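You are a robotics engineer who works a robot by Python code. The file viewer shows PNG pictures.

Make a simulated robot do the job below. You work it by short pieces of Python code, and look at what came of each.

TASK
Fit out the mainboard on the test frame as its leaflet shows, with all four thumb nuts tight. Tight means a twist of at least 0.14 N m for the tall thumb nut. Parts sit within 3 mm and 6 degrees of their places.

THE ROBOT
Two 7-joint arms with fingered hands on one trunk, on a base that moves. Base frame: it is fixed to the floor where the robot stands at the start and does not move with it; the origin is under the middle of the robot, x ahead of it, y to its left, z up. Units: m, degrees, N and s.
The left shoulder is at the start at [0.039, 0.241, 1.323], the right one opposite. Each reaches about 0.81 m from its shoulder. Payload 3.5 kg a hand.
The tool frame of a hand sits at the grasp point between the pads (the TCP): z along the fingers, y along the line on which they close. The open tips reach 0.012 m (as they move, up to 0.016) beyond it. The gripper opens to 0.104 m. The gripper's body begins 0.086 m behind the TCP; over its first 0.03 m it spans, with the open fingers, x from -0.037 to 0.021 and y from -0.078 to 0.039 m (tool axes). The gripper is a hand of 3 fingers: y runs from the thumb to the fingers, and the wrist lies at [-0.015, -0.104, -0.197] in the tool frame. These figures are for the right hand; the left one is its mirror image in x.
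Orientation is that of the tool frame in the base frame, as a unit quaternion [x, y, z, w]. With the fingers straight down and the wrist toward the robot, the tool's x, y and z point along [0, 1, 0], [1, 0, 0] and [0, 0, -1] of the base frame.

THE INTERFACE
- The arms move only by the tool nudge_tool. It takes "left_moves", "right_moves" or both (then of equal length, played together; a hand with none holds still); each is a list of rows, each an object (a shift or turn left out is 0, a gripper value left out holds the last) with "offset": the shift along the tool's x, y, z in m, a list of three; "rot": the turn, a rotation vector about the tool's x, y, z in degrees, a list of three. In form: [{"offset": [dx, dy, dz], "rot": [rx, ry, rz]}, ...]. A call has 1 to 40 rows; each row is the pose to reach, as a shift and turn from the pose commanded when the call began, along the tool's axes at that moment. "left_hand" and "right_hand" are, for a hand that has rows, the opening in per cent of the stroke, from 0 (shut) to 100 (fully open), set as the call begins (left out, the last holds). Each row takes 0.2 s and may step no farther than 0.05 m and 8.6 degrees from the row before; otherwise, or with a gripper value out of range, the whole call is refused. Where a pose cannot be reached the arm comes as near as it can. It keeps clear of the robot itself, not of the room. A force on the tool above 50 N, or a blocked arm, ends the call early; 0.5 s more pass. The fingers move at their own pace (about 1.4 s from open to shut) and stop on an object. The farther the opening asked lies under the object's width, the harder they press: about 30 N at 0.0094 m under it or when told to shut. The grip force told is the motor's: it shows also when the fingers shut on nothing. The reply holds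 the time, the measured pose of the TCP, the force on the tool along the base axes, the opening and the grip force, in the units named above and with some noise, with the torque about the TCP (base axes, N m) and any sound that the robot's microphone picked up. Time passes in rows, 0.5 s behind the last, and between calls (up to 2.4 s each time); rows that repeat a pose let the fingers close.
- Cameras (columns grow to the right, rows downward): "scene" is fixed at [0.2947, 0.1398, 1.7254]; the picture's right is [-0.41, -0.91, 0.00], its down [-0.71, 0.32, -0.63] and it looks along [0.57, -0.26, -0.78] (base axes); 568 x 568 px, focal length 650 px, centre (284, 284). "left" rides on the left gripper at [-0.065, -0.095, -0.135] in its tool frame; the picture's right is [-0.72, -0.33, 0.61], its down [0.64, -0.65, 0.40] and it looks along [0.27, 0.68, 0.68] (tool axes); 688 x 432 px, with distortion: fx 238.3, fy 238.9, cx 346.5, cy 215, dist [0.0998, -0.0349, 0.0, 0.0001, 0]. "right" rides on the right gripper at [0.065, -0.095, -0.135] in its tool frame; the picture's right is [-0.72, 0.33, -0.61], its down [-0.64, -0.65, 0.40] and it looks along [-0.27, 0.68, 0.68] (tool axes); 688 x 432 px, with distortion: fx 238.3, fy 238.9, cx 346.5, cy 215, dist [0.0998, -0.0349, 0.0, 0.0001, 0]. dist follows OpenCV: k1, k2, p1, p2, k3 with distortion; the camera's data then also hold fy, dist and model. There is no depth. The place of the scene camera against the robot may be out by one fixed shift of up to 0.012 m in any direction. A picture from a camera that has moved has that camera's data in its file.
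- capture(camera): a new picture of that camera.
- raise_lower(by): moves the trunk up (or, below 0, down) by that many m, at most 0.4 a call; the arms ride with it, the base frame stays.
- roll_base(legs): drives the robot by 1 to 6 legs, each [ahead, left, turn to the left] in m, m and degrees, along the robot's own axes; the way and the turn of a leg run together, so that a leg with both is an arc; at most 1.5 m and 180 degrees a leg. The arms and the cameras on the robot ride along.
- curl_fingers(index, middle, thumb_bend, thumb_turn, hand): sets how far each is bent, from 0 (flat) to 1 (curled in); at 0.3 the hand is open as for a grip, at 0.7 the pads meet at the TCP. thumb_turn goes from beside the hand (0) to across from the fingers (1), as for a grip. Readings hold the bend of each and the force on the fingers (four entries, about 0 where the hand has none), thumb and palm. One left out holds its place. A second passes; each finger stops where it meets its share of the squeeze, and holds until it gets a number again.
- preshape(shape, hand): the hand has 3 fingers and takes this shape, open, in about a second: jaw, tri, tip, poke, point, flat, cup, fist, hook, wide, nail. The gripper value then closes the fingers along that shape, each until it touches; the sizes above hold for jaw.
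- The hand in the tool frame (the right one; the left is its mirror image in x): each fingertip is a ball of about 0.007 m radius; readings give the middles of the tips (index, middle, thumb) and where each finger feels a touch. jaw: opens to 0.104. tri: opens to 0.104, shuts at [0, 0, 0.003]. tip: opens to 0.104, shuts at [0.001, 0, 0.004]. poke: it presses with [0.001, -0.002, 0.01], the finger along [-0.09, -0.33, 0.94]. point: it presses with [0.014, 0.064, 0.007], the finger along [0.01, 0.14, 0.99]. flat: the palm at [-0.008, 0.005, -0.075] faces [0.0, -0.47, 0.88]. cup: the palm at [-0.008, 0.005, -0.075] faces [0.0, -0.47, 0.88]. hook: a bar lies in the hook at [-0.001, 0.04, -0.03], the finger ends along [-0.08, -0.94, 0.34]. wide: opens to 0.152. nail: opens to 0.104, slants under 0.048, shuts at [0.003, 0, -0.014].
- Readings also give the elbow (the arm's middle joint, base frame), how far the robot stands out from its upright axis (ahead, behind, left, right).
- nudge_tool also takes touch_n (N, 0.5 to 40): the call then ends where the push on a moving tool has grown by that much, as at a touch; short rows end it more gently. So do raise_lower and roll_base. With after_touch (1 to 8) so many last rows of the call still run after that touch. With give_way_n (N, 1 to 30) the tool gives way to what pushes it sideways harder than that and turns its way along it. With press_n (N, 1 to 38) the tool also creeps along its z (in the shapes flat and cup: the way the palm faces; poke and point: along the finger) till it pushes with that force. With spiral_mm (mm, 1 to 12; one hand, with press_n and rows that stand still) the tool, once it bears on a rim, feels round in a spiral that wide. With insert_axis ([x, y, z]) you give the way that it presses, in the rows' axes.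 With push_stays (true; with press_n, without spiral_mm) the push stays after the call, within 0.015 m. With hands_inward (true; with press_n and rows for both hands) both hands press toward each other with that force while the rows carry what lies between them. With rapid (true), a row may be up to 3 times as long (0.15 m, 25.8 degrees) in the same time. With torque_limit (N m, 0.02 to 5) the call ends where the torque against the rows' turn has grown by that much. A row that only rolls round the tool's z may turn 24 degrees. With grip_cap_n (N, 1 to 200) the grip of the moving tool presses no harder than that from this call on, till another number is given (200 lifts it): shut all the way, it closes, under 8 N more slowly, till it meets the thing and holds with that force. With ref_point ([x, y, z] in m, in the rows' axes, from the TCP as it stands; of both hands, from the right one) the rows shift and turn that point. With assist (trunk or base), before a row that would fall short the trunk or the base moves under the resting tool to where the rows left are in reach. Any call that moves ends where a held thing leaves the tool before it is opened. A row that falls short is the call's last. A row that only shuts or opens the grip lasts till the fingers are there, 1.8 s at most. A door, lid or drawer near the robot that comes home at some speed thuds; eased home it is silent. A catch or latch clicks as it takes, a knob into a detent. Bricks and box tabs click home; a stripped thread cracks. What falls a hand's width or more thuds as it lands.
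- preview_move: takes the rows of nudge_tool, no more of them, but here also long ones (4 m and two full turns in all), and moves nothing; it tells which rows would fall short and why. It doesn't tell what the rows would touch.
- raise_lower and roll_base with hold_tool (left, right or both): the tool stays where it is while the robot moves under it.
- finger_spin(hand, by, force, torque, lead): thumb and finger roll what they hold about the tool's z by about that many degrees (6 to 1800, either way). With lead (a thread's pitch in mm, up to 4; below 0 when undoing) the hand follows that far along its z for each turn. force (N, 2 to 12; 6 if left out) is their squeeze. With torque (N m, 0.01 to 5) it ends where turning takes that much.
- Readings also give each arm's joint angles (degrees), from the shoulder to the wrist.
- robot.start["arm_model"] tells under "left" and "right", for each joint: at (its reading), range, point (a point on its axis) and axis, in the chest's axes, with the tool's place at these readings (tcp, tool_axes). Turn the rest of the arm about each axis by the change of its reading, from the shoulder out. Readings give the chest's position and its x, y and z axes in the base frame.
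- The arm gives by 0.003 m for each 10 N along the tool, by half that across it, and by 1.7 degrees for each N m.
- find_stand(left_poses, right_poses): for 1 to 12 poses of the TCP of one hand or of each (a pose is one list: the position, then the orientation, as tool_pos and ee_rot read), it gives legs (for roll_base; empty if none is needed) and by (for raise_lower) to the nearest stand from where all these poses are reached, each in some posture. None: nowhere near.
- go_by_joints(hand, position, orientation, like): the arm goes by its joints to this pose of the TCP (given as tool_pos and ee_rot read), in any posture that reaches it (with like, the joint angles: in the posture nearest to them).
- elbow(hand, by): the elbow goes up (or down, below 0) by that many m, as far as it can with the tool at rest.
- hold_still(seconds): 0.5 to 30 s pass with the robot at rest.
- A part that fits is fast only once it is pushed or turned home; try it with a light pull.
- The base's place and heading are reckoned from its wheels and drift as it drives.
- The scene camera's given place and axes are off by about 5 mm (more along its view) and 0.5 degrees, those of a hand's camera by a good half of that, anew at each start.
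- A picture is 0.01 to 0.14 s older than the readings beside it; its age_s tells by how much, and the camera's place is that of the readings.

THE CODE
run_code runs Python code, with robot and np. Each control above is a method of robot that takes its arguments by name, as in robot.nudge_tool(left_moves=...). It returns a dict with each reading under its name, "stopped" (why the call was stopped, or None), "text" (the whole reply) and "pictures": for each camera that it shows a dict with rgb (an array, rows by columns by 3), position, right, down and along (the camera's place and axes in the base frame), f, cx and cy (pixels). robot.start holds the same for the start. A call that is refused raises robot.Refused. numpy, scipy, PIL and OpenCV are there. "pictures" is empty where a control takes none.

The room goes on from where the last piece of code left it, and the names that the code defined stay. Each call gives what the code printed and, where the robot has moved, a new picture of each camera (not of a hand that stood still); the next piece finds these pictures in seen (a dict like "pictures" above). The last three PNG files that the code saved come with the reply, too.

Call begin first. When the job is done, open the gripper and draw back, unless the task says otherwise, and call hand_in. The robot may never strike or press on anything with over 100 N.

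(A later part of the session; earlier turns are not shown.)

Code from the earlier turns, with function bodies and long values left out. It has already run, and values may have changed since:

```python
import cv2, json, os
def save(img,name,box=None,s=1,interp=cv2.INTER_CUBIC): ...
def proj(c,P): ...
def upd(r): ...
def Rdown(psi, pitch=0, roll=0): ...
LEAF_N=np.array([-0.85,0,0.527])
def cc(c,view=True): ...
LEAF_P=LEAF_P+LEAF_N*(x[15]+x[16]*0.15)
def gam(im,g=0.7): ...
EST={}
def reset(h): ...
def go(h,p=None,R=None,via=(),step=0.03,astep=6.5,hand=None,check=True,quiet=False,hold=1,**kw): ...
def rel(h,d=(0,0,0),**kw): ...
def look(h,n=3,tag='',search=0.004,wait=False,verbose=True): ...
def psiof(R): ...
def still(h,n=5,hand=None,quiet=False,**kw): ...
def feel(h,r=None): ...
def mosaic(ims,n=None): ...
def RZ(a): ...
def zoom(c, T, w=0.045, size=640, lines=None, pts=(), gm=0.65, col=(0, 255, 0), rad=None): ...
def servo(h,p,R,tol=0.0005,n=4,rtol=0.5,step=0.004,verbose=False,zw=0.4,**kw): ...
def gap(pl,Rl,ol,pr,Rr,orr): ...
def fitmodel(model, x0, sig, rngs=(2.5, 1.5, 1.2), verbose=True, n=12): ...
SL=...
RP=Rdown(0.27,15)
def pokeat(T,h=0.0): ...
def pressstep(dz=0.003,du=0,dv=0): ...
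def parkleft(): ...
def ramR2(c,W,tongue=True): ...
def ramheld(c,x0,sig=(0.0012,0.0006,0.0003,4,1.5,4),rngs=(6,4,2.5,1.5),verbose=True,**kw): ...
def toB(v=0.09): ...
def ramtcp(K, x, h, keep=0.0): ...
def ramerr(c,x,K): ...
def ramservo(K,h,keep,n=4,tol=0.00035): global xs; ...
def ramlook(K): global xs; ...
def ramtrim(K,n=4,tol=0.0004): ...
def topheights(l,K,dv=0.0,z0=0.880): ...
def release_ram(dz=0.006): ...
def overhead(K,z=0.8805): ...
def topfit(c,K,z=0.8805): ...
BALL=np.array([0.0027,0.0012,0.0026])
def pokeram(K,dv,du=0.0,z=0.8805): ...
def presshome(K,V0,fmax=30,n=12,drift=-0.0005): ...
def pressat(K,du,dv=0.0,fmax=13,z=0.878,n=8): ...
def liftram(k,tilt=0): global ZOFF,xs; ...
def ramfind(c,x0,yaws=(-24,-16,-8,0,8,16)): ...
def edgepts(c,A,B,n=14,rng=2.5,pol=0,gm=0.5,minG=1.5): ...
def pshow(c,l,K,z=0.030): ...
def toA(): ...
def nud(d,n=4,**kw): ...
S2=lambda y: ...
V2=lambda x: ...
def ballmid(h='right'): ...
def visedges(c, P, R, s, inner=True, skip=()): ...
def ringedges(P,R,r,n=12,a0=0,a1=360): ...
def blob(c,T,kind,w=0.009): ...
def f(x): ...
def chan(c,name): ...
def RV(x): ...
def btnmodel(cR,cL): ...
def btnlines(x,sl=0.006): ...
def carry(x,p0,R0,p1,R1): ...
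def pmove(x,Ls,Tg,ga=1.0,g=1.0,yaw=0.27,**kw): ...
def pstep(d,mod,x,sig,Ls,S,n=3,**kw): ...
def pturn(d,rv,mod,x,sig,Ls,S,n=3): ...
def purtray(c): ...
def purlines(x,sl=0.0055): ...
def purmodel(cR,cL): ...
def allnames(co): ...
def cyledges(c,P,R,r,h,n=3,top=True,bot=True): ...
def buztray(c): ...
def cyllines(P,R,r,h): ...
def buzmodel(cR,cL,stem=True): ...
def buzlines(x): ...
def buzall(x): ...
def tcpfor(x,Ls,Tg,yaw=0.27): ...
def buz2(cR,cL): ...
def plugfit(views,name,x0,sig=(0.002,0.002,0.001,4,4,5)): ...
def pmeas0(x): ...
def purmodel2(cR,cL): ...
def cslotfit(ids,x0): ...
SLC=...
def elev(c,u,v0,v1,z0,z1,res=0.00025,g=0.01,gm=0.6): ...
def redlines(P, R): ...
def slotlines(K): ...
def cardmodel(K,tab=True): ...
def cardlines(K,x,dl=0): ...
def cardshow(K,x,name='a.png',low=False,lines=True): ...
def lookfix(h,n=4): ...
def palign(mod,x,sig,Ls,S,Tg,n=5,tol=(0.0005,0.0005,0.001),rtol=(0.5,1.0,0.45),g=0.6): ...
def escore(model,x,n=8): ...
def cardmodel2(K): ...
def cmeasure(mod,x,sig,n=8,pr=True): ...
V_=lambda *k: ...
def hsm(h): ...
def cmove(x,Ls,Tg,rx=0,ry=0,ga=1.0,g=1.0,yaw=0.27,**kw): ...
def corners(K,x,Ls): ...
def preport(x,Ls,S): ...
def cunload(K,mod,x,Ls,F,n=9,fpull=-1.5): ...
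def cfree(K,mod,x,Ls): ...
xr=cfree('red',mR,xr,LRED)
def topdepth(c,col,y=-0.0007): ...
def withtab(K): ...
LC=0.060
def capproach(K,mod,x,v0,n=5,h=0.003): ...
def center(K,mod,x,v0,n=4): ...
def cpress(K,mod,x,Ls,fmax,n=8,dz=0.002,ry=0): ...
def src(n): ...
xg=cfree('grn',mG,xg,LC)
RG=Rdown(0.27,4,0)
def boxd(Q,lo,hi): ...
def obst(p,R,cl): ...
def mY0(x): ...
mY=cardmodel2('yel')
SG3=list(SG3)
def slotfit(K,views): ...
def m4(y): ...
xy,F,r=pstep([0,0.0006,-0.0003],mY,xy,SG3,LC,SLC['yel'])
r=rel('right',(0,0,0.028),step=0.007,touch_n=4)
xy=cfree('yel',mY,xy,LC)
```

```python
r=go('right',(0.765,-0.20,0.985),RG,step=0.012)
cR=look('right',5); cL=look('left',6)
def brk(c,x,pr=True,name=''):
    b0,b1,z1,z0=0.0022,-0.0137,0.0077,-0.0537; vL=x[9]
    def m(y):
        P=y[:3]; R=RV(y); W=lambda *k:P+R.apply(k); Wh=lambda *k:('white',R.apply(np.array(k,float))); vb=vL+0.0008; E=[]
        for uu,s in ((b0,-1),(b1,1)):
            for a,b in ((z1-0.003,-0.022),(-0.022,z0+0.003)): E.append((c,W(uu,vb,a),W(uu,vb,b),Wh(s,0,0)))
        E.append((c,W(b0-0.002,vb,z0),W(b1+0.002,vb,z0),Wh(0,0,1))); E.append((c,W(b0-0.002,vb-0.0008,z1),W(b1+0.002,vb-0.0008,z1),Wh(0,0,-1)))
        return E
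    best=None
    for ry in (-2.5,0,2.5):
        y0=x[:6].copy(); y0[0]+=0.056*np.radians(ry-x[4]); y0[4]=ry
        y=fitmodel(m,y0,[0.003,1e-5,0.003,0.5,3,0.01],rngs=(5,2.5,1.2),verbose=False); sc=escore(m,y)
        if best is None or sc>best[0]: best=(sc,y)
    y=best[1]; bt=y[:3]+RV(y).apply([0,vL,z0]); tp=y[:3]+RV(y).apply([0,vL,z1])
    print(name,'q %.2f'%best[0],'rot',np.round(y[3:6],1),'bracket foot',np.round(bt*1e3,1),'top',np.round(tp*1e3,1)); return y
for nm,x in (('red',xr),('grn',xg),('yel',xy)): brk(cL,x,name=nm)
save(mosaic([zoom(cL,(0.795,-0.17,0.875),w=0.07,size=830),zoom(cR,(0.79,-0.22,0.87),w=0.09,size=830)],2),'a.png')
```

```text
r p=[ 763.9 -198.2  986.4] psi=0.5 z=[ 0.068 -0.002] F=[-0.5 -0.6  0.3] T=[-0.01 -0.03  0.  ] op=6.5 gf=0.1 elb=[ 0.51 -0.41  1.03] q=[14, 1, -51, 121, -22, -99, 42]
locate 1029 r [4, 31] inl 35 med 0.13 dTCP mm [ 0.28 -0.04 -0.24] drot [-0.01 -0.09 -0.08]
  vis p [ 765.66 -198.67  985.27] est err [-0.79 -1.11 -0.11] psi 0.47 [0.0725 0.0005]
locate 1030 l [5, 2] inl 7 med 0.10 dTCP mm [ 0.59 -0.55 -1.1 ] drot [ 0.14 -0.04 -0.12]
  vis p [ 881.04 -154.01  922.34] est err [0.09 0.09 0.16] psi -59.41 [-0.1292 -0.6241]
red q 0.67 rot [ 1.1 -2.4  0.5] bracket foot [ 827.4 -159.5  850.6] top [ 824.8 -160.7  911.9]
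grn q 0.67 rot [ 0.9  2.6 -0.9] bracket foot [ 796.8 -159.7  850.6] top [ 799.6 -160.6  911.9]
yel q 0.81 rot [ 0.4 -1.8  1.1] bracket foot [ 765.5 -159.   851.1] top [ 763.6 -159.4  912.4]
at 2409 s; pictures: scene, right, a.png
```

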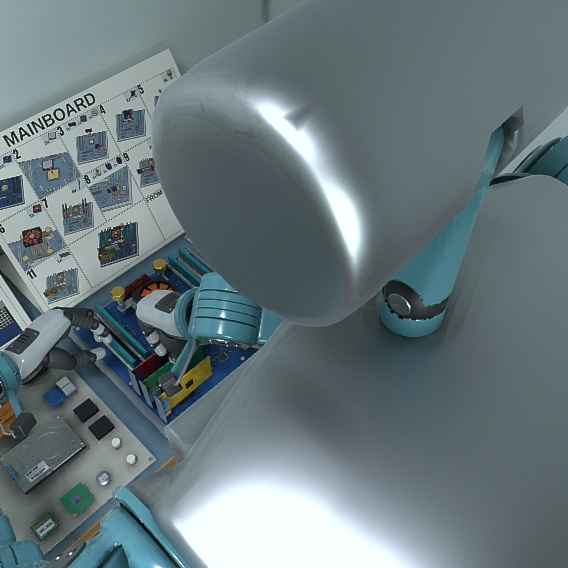

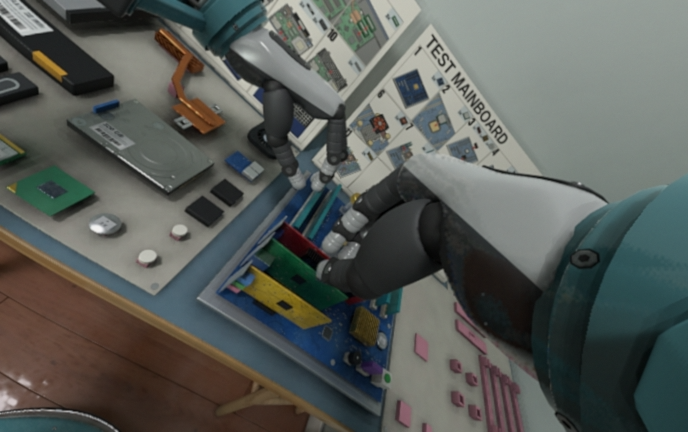

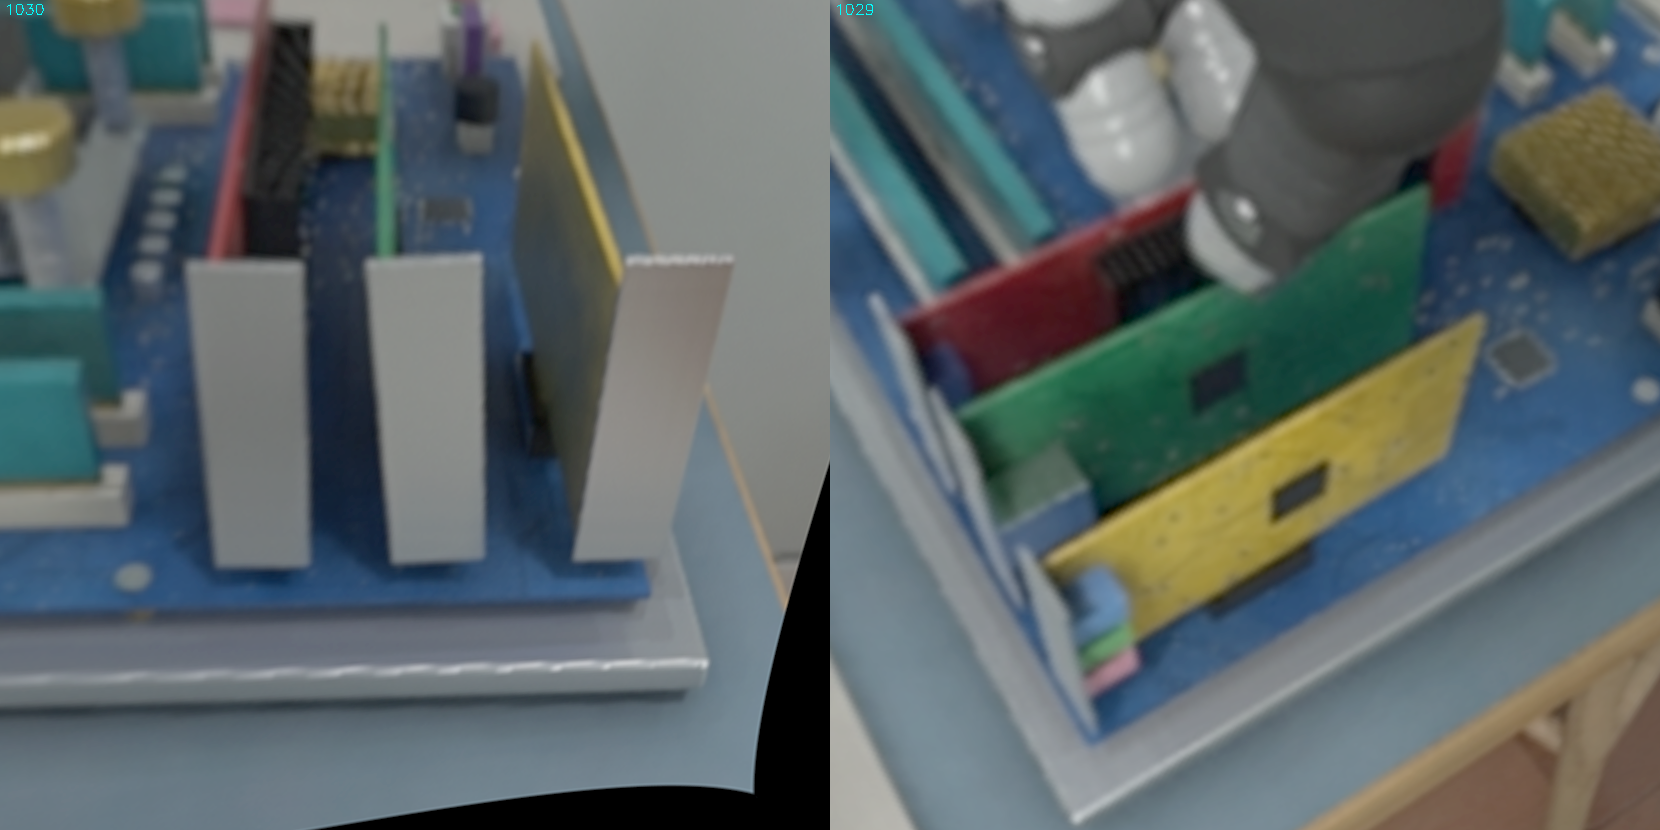

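```python
for k in range(2):
    r=upd(robot.hold_still(seconds=25)); print(r.get('heard'))
    cL=lookfix('left',6)
    for nm,x in (('red',xr),('grn',xg),('yel',xy)): brk(cL,x,name=nm)
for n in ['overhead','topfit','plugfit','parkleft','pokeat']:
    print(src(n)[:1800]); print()
```

```text
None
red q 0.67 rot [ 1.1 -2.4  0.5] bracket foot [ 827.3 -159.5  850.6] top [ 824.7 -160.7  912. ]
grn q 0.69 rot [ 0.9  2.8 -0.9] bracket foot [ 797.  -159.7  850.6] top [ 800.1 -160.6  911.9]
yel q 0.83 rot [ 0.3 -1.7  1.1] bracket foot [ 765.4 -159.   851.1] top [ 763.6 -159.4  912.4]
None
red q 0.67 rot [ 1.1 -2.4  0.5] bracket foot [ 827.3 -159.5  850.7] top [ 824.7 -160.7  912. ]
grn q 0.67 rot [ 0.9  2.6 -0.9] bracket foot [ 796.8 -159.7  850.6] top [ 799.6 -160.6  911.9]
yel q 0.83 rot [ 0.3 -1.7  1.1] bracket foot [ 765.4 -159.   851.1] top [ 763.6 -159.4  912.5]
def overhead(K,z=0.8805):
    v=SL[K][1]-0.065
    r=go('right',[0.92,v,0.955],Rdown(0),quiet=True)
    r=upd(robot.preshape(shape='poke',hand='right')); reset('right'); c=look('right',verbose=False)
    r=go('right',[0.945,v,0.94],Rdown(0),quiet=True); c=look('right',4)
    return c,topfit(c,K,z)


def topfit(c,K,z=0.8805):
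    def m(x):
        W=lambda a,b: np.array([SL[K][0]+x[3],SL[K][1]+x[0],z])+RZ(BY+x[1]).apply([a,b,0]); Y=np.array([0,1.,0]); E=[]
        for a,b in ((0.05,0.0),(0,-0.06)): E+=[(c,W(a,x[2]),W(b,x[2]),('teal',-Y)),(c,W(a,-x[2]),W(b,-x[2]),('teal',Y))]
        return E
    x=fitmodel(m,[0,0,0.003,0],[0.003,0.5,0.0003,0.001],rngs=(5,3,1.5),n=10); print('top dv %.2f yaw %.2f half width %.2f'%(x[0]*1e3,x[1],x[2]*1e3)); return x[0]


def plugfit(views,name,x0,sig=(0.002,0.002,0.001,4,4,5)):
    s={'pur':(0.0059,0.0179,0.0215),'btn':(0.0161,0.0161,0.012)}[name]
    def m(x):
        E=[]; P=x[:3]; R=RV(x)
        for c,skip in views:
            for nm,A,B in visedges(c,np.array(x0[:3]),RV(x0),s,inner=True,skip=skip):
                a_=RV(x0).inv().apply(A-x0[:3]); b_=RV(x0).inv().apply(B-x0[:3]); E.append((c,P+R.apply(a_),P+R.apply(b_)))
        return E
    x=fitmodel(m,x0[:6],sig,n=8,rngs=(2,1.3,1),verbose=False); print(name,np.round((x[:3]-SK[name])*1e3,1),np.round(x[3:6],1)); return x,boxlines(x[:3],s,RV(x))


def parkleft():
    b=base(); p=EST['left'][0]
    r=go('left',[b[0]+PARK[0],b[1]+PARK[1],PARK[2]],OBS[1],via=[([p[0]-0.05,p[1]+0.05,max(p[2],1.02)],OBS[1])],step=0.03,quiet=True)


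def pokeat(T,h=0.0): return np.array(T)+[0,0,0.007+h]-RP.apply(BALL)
at 2459 s; pictures: scene
```

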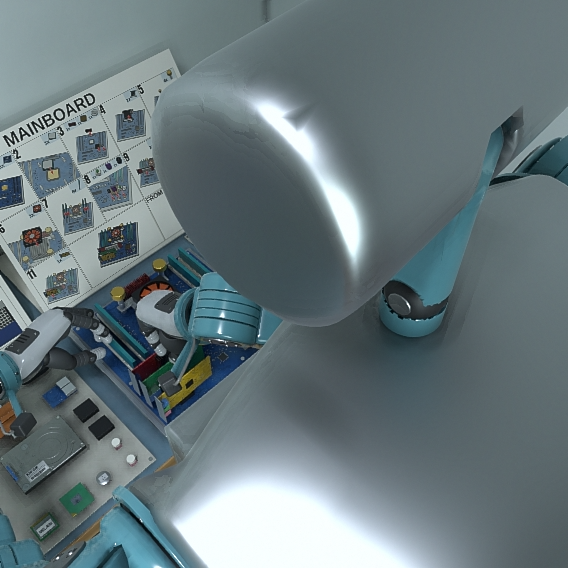

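```python
print(np.round(RP.as_matrix(),2),psiof(RP),BALL); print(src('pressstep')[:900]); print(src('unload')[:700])
r=upd(robot.preshape(shape='poke',hand='right')); reset('right')
Tg=np.array([0.7991,-0.2150,0.9050])
pk=pokeat(Tg,0.015); print(pk, 'gap',gap(EST['left'][0],EST['left'][1],0.006,pokeat(Tg),RP,0.02))
r=go('right',pk,RP,via=[(pokeat(Tg,0.06),RP)],step=0.012,touch_n=4)
c=look('right',4); cL=lookfix('left',4); feel('right')
save(mosaic([zoom(c,Tg,w=0.05,size=830,pts=[Tg]),zoom(cL,Tg+[0,0,0.01],w=0.06,size=830,pts=[Tg])],2),'a.png')
```

```text
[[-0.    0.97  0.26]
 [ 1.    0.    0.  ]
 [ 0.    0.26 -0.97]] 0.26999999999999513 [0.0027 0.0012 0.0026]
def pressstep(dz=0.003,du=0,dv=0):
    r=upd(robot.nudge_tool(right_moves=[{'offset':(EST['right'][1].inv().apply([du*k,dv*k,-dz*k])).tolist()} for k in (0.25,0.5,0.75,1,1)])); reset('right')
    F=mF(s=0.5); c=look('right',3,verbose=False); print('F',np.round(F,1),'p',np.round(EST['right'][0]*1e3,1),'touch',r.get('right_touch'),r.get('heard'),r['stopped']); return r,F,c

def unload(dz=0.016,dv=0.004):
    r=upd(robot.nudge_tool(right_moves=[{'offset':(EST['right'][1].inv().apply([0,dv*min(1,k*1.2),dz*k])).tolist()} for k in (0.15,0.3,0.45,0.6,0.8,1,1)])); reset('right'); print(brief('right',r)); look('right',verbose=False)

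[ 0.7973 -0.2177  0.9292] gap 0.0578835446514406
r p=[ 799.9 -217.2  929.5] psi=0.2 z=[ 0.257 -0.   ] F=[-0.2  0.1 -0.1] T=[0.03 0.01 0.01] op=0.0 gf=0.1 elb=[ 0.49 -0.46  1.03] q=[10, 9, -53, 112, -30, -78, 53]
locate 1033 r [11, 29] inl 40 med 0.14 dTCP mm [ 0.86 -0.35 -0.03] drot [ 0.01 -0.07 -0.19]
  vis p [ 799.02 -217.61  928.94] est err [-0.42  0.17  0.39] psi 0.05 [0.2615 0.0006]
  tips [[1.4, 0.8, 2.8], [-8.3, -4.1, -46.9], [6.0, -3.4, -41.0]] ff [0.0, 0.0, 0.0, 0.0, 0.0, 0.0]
at 2464 s; pictures: scene, right, a.png
```

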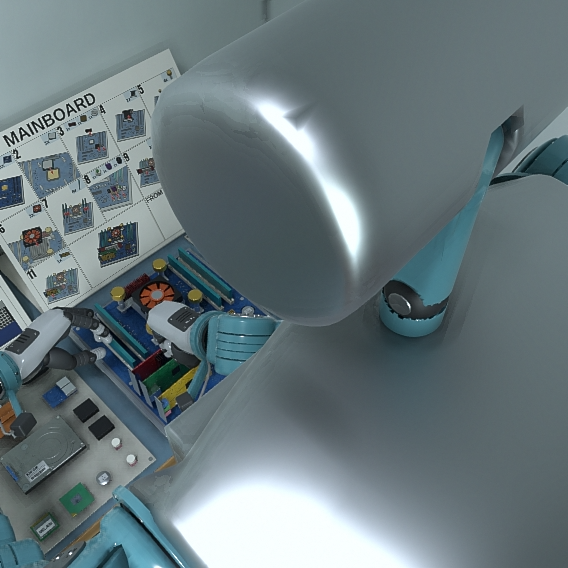

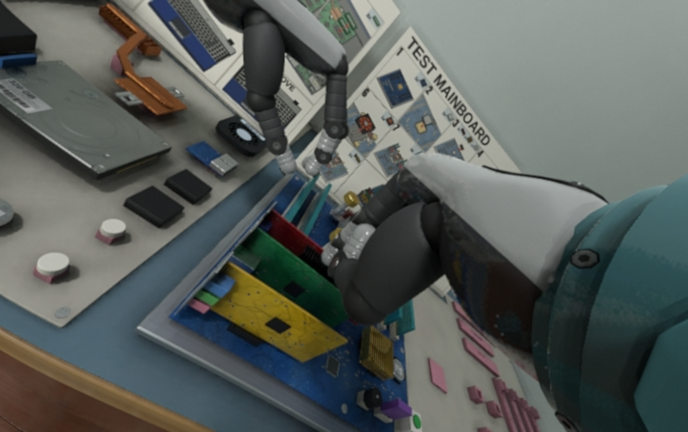

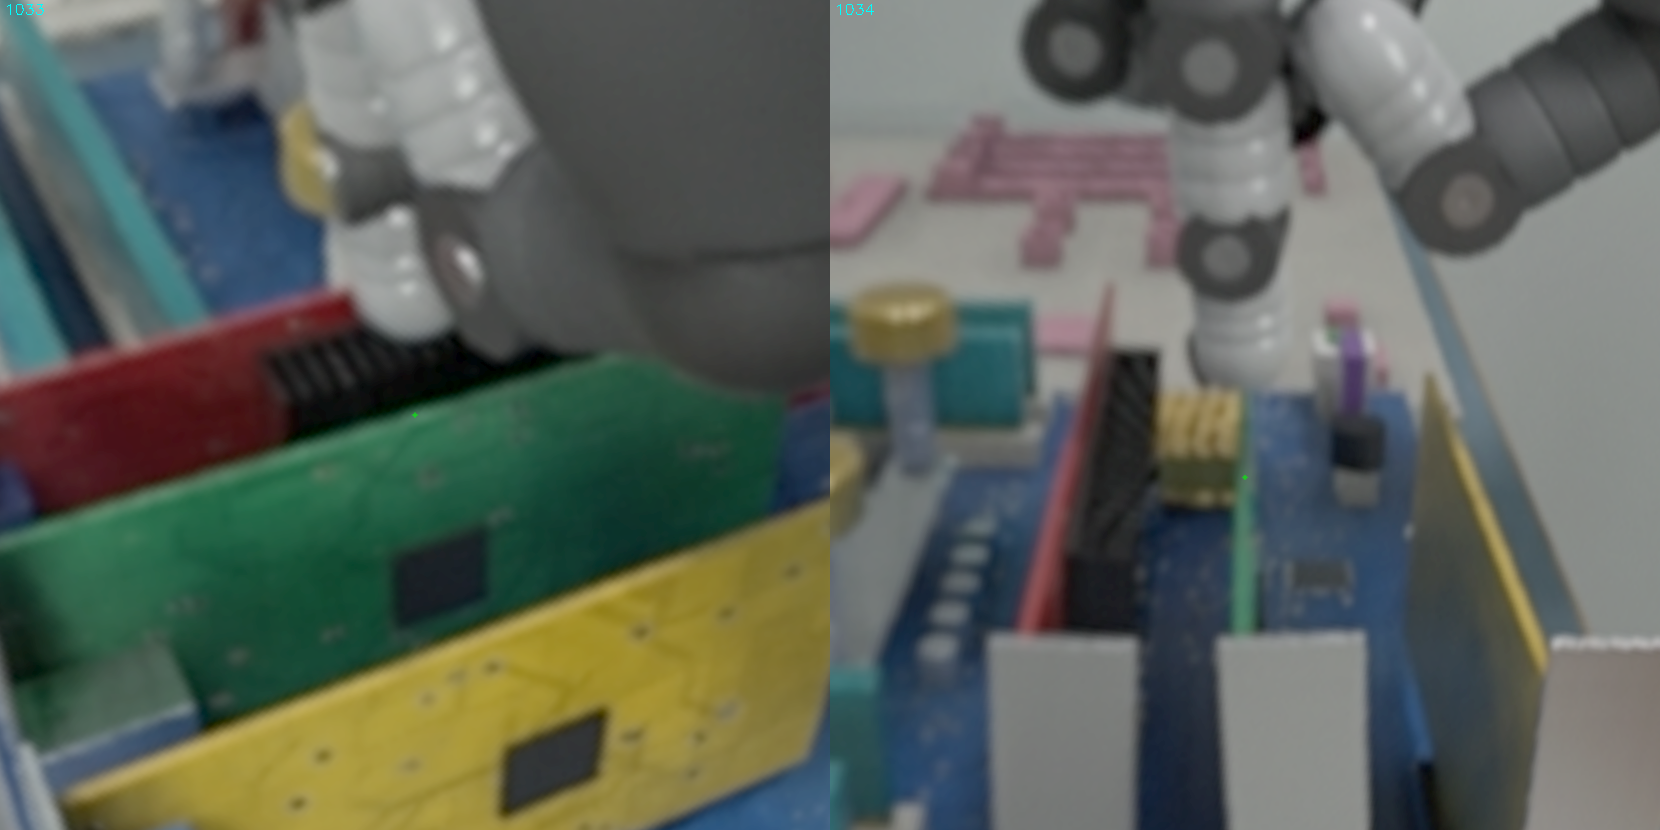

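```python
c=servo('right',pokeat((0.8078,-0.215,0.912)),RP,step=0.004,touch_n=3)
c=servo('right',pokeat((0.8078,-0.215,0.9025)),RP,step=0.003,touch_n=3,n=2); feel('right')
xg2=xg.copy()
for k in range(9):
    cL=lookfix('left',5); y=brk(cL,xg2,name='grn'); print('   ball',np.round((EST['right'][0]+EST['right'][1].apply(BALL))*1e3,1))
    if y[4]<0.5: break
    r,F,c=pressstep(0,du=-0.0009)
    if np.linalg.norm(F)>2.5: break
save(zoom(cL,Tg+[0,0.02,0.0],w=0.06,size=830),'a.png')
```

```text
servo 2 p [ 806.26 -217.48  921.72] err [0.27 0.23 0.52] rot [ 0.03 -0.15 -0.22] F [-0.4  0.5  0.7]
servo 2 p [ 805.61 -217.97  911.86] err [-0.37 -0.26  0.16] rot [ 0.06 -0.19 -0.19] F [-0.3  0.1  0.5]
  tips [[1.4, 0.8, 2.8], [-8.3, -4.1, -46.9], [6.0, -3.4, -41.0]] ff [0.0, 0.1, 0.0, 0.0, 0.1, 0.0]
grn q 0.67 rot [ 0.7  2.6 -0.9] bracket foot [ 796.8 -159.8  850.5] top [ 799.6 -160.6  911.8]
   ball [ 807.4 -215.3  909.7]
F [-0.  -0.1 -0.2] p [ 804.2 -217.7  912.1] touch None None None
grn q 0.67 rot [ 0.8  2.3 -0.9] bracket foot [ 796.8 -159.8  850.5] top [ 799.2 -160.6  911.8]
   ball [ 806.  -215.   909.9]
F [ 0.  -0.1 -0.2] p [ 803.5 -218.9  911.8] touch None None None
grn q 0.67 rot [ 0.7  1.8 -0.9] bracket foot [ 796.8 -159.8  850.4] top [ 798.7 -160.6  911.8]
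   ball [ 805.3 -216.2  909.6]
F [-0.  -0.2  0.5] p [ 802.7 -217.7  911.3] touch [[0.0018, -0.0054, 0.0056], None, None] None None
grn q 0.71 rot [ 0.8  1.1 -0.9] bracket foot [ 796.9 -159.8  850.3] top [ 798.1 -160.6  911.7]
   ball [ 804.5 -215.   909.1]
F [ 0.3 -0.5  0.5] p [ 801.4 -218.3  911.7] touch None None None
grn q 0.67 rot [ 0.8 -0.3 -0.9] bracket foot [ 796.9 -159.8  850.3] top [ 796.6 -160.6  911.7]
   ball [ 803.3 -215.6  909.6]
at 2474 s; pictures: scene, right, a.png
```

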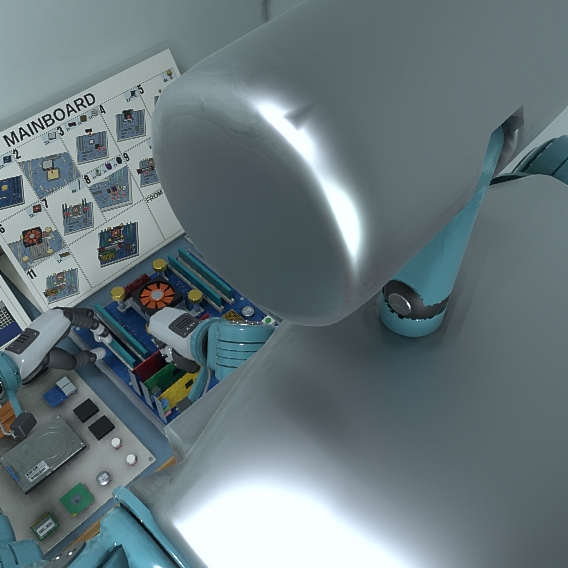

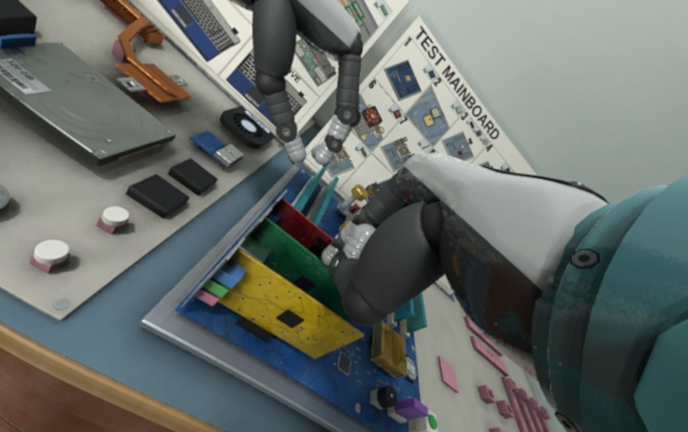

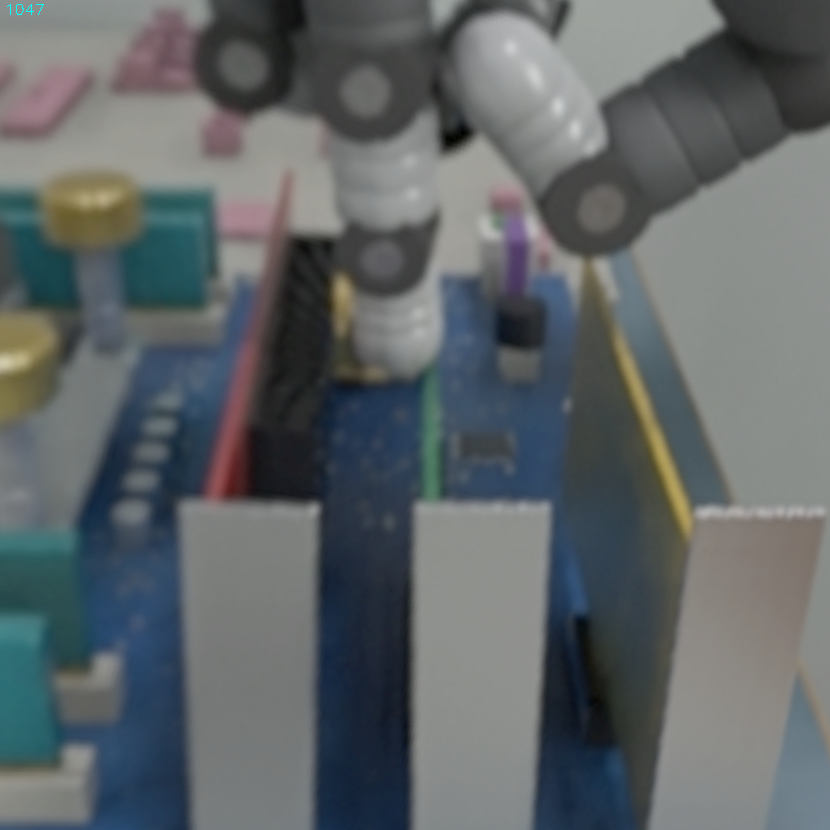

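```python
p=EST['right'][0]
r=go('right',p+[0.002,0,0.06],RP,via=[(p+[0.002,0,0.004],RP)],step=0.008)
cL=lookfix('left',6)
for nm,x in (('red',xr),('grn',xg),('yel',xy)): brk(cL,x,name=nm)
r=go('right',(0.80,-0.40,1.00),Rdown(0),step=0.02)
r=rel('left',(0,0,0.06),step=0.012)
cL2=look('left',5); cR2=look('right',5)
save(zoom(cL2,(0.87,-0.28,0.86),w=0.16,size=1100),'a.png')
save(zoom(cR2,(0.87,-0.29,0.86),w=0.16,size=1100),'b.png')
print({k:np.round(v,4).tolist() for k,v in SL.items()})
```

```text
r p=[ 801.6 -217.7  969.8] psi=0.8 z=[0.243 0.003] F=[-0.1  0.8 -0.2] T=[-0.01  0.   -0.01] op=0.0 gf=0.0 elb=[ 0.51 -0.45  1.03] q=[13, 8, -51, 118, -26, -85, 48]
red q 0.67 rot [ 1.1 -2.7  0.5] bracket foot [ 827.3 -159.5  850.6] top [ 824.5 -160.7  911.9]
grn q 0.67 rot [ 0.9 -0.5 -0.9] bracket foot [ 796.9 -159.7  850.4] top [ 796.4 -160.6  911.8]
yel q 0.83 rot [ 0.2 -1.5  1.1] bracket foot [ 765.4 -159.1  850.5] top [ 763.8 -159.3  911.8]
r p=[ 800.3 -398.4  999.7] psi=0.4 z=[ 0.001 -0.002] F=[ 1.1 -0.4  0.6] T=[ 0.05  0.   -0.01] op=0.0 gf=0.1 elb=[ 0.51 -0.57  1.07] q=[12, 30, -22, 132, 13, -93, 35]
l p=[ 879.9 -153.4  983.6] psi=-59.1 z=[-0.127 -0.625] F=[ 0.6 -0.7  0.2] T=[-0.02 -0.   -0.03] op=6.8 gf=0.1 elb=[0.6  0.14 1.09] q=[33, 18, -29, 72, 97, -62, -54]
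locate 1049 l [25, 8] inl 31 med 0.22 dTCP mm [-1.03 -1.21 -0.38] drot [ 0.05  0.1  -0.18]
  vis p [ 880.89 -153.09  981.69] est err [ 0.02 -0.85  0.81] psi -59.44 [-0.131  -0.6228]
locate 1050 r [46, 72] inl 116 med 0.12 dTCP mm [-0.08 -0.8   0.12] drot [-0.07  0.07 -0.05]
  vis p [ 800.94 -398.84 1000.32] est err [-0.8  -0.36 -0.48] psi 0.18 [ 0.0024 -0.0002]
{'LO': [0.9195, -0.1816, 0.85], 'LI': [0.9196, -0.2046, 0.85], 'RI': [0.9202, -0.3545, 0.85], 'RO': [0.9203, -0.3775, 0.85]}
at 2480 s; pictures: scene, right, left, a.png, b.png
```

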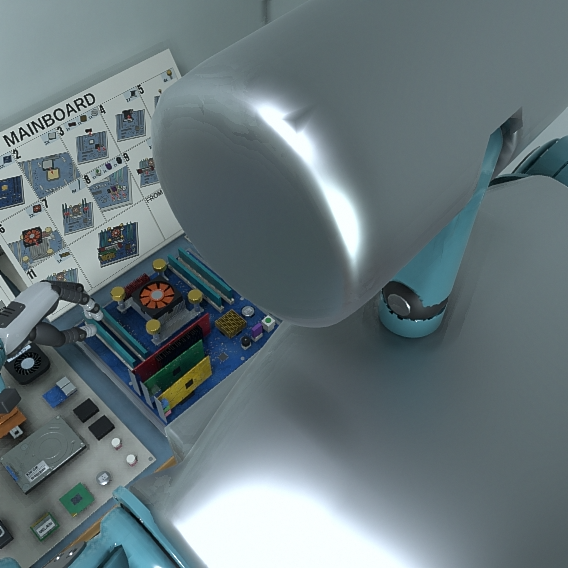

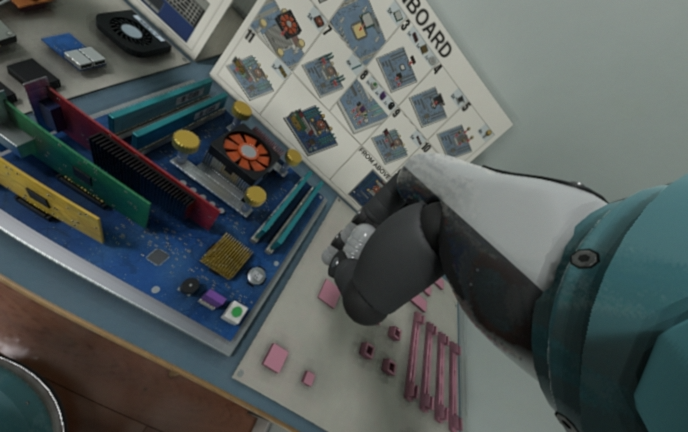

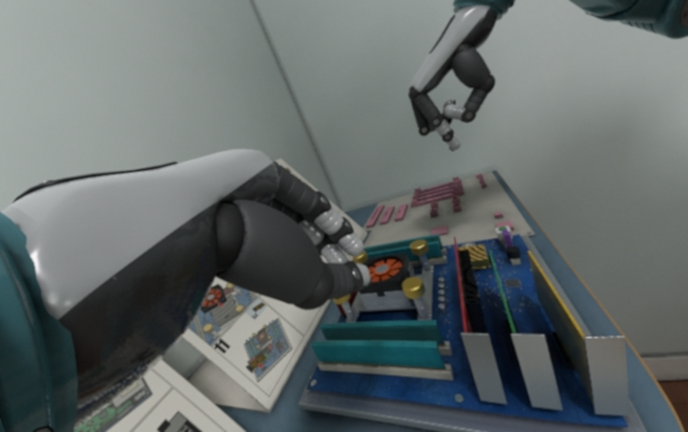

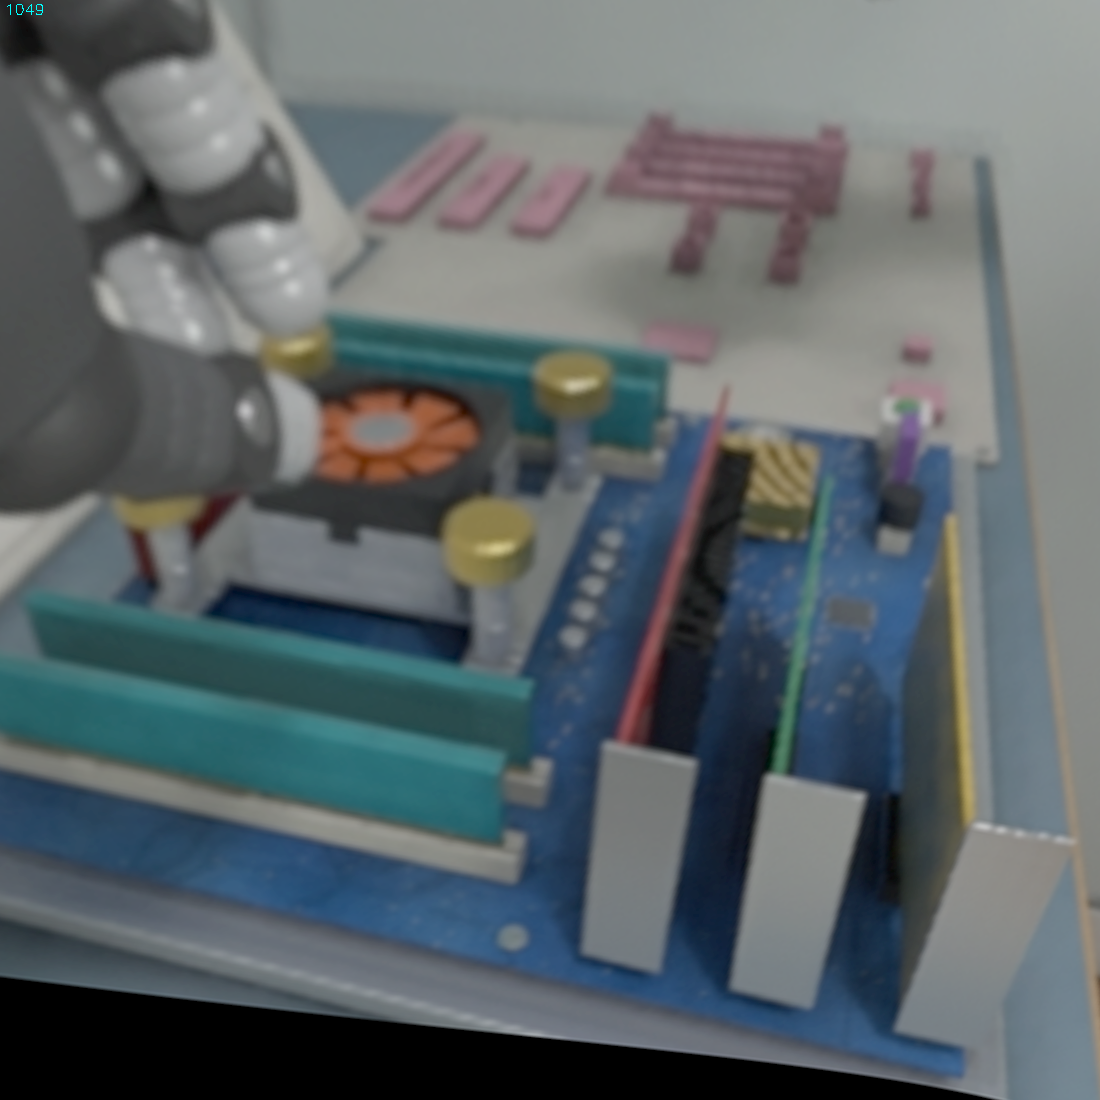

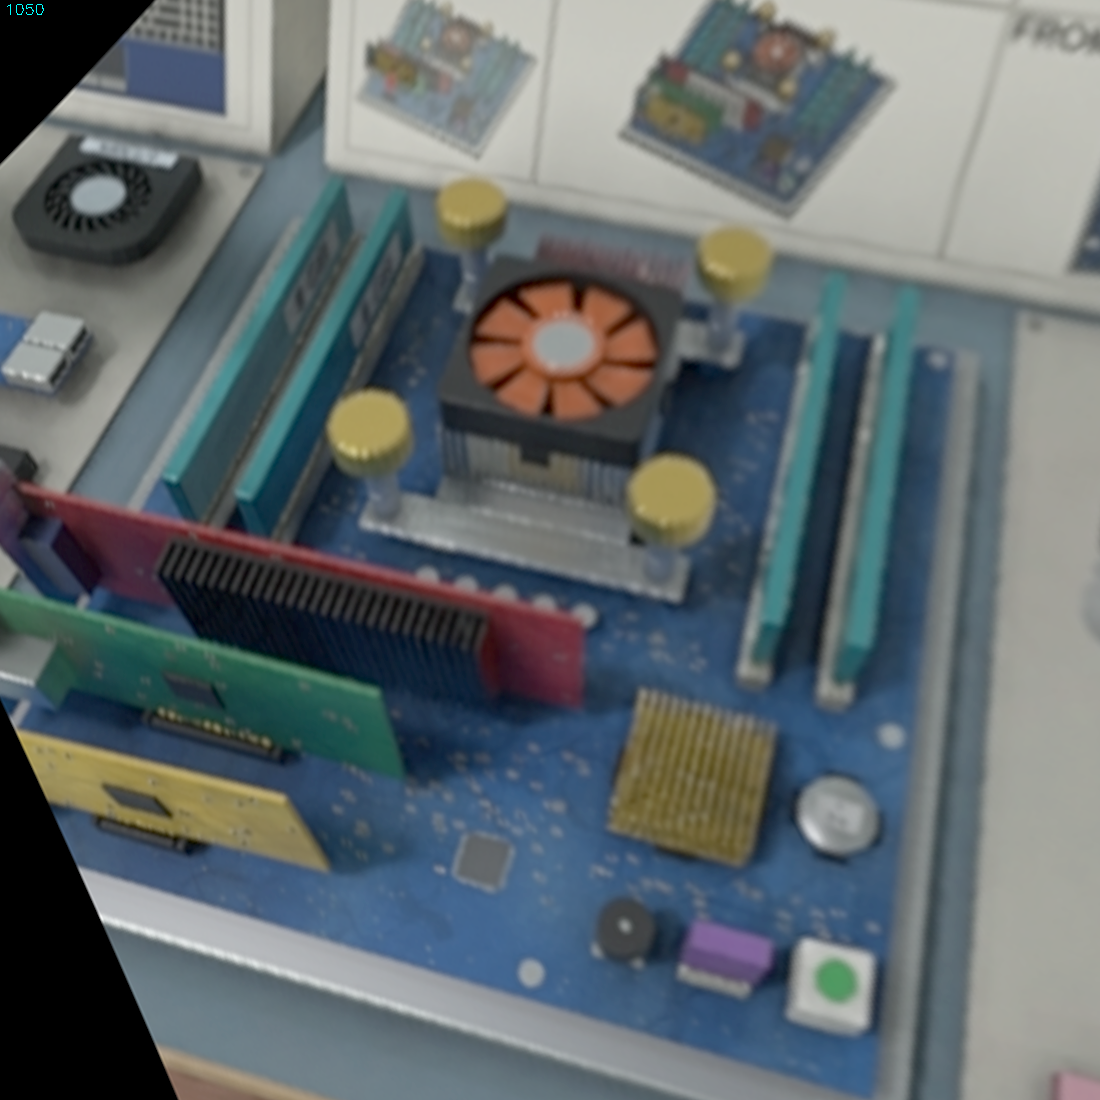

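```python
parkleft()
out=[]
for K in ('RI','RO'): topfit(cR2,K)
r=go('right',(0.90,-0.33,0.985),Rdown(0),step=0.02); cR3=look('right',5)
r=go('right',(0.90,-0.258,0.975),Rdown(0),step=0.02); cR4=look('right',5)
for K in ('LI','LO'): topfit(cR4,K)
# leaflet rectified from the closest picture
ex=np.array([0,-1.,0]); ex=ex-LEAF_N*(ex@LEAF_N); ex/=np.linalg.norm(ex); ey=np.cross(LEAF_N,ex); ey*=np.sign(ey[2])
print(LEAF_P,LEAF_N)
def leaf(c,a0,a1,b0,b1,res=0.0003):
    A,B=np.meshgrid(np.arange(a0,a1,res),np.arange(b1,b0,-res)); O=LEAF_P+ex*(LEAF_P[1])+ey*((0.83-LEAF_P[2])/ey[2])
    P=O+A[...,None]*ex+B[...,None]*ey; uv=proj(cc(c),P.reshape(-1,3)).astype(np.float32).reshape(*A.shape,2)
    return gam(cv2.remap(c['rgb'],uv[...,0],uv[...,1],cv2.INTER_CUBIC),0.75)
save(leaf(cR3,0.10,0.60,-0.02,0.40,0.00035),'a.png')
save(zoom(cR3,(0.90,-0.28,0.86),w=0.14,size=1100),'b.png')
```

```text
edges (n,med,mad): [(10, -0.01, 0.12), (10, 0.01, 0.12), (10, 0.0, 0.12), (10, 0.02, 0.01)]
top dv 0.17 yaw 0.04 half width 3.06
edges (n,med,mad): [(10, 0.01, 0.12), (10, -0.0, 0.0), (10, -0.0, 0.12), (10, -0.01, 0.12)]
top dv 0.73 yaw 0.18 half width 3.22
r p=[ 898.6 -329.   985.9] psi=0.1 z=[-0.005 -0.004] F=[0.7 0.5 0.3] T=[-0.01  0.    0.02] op=0.0 gf=0.0 elb=[ 0.59 -0.5   1.07] q=[29, 15, -31, 105, 7, -88, 33]
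locate 1051 r [50, 52] inl 100 med 0.13 dTCP mm [-0.96  0.02  0.87] drot [-0.05  0.04  0.01]
  vis p [ 900.06 -330.41  984.87] est err [-0.4   0.66  0.35] psi 0.09 [-0.0033 -0.0027]
r p=[ 899.9 -258.2  975.2] psi=0.1 z=[-0.005 -0.004] F=[ 0.4  0.3 -0.3] T=[-0.04  0.03  0.03] op=0.0 gf=0.0 elb=[ 0.62 -0.47  1.08] q=[35, 11, -44, 99, 4, -88, 44]
locate 1052 r [28, 41] inl 69 med 0.13 dTCP mm [-0.37 -0.88 -1.29] drot [-0.06 -0.06 -0.06]
  vis p [ 900.66 -259.35  973.65] est err [-0.68  1.32  1.37] psi 0.05 [-0.0016 -0.0021]
edges (n,med,mad): [(10, -0.0, 0.0), (10, 0.0, 0.0), (10, 0.01, 0.06), (10, 0.01, 0.12)]
top dv -0.03 yaw -0.03 half width 2.92
edges (n,med,mad): [(10, 0.0, 0.06), (10, 0.0, 0.12), (10, 0.01, 0.06), (10, -0.05, 0.06)]
top dv -0.31 yaw 0.02 half width 2.97
[1.0485 0.     0.8333] [-0.85   0.     0.527]
at 2485 s; pictures: scene, right, left, a.png, b.png
```

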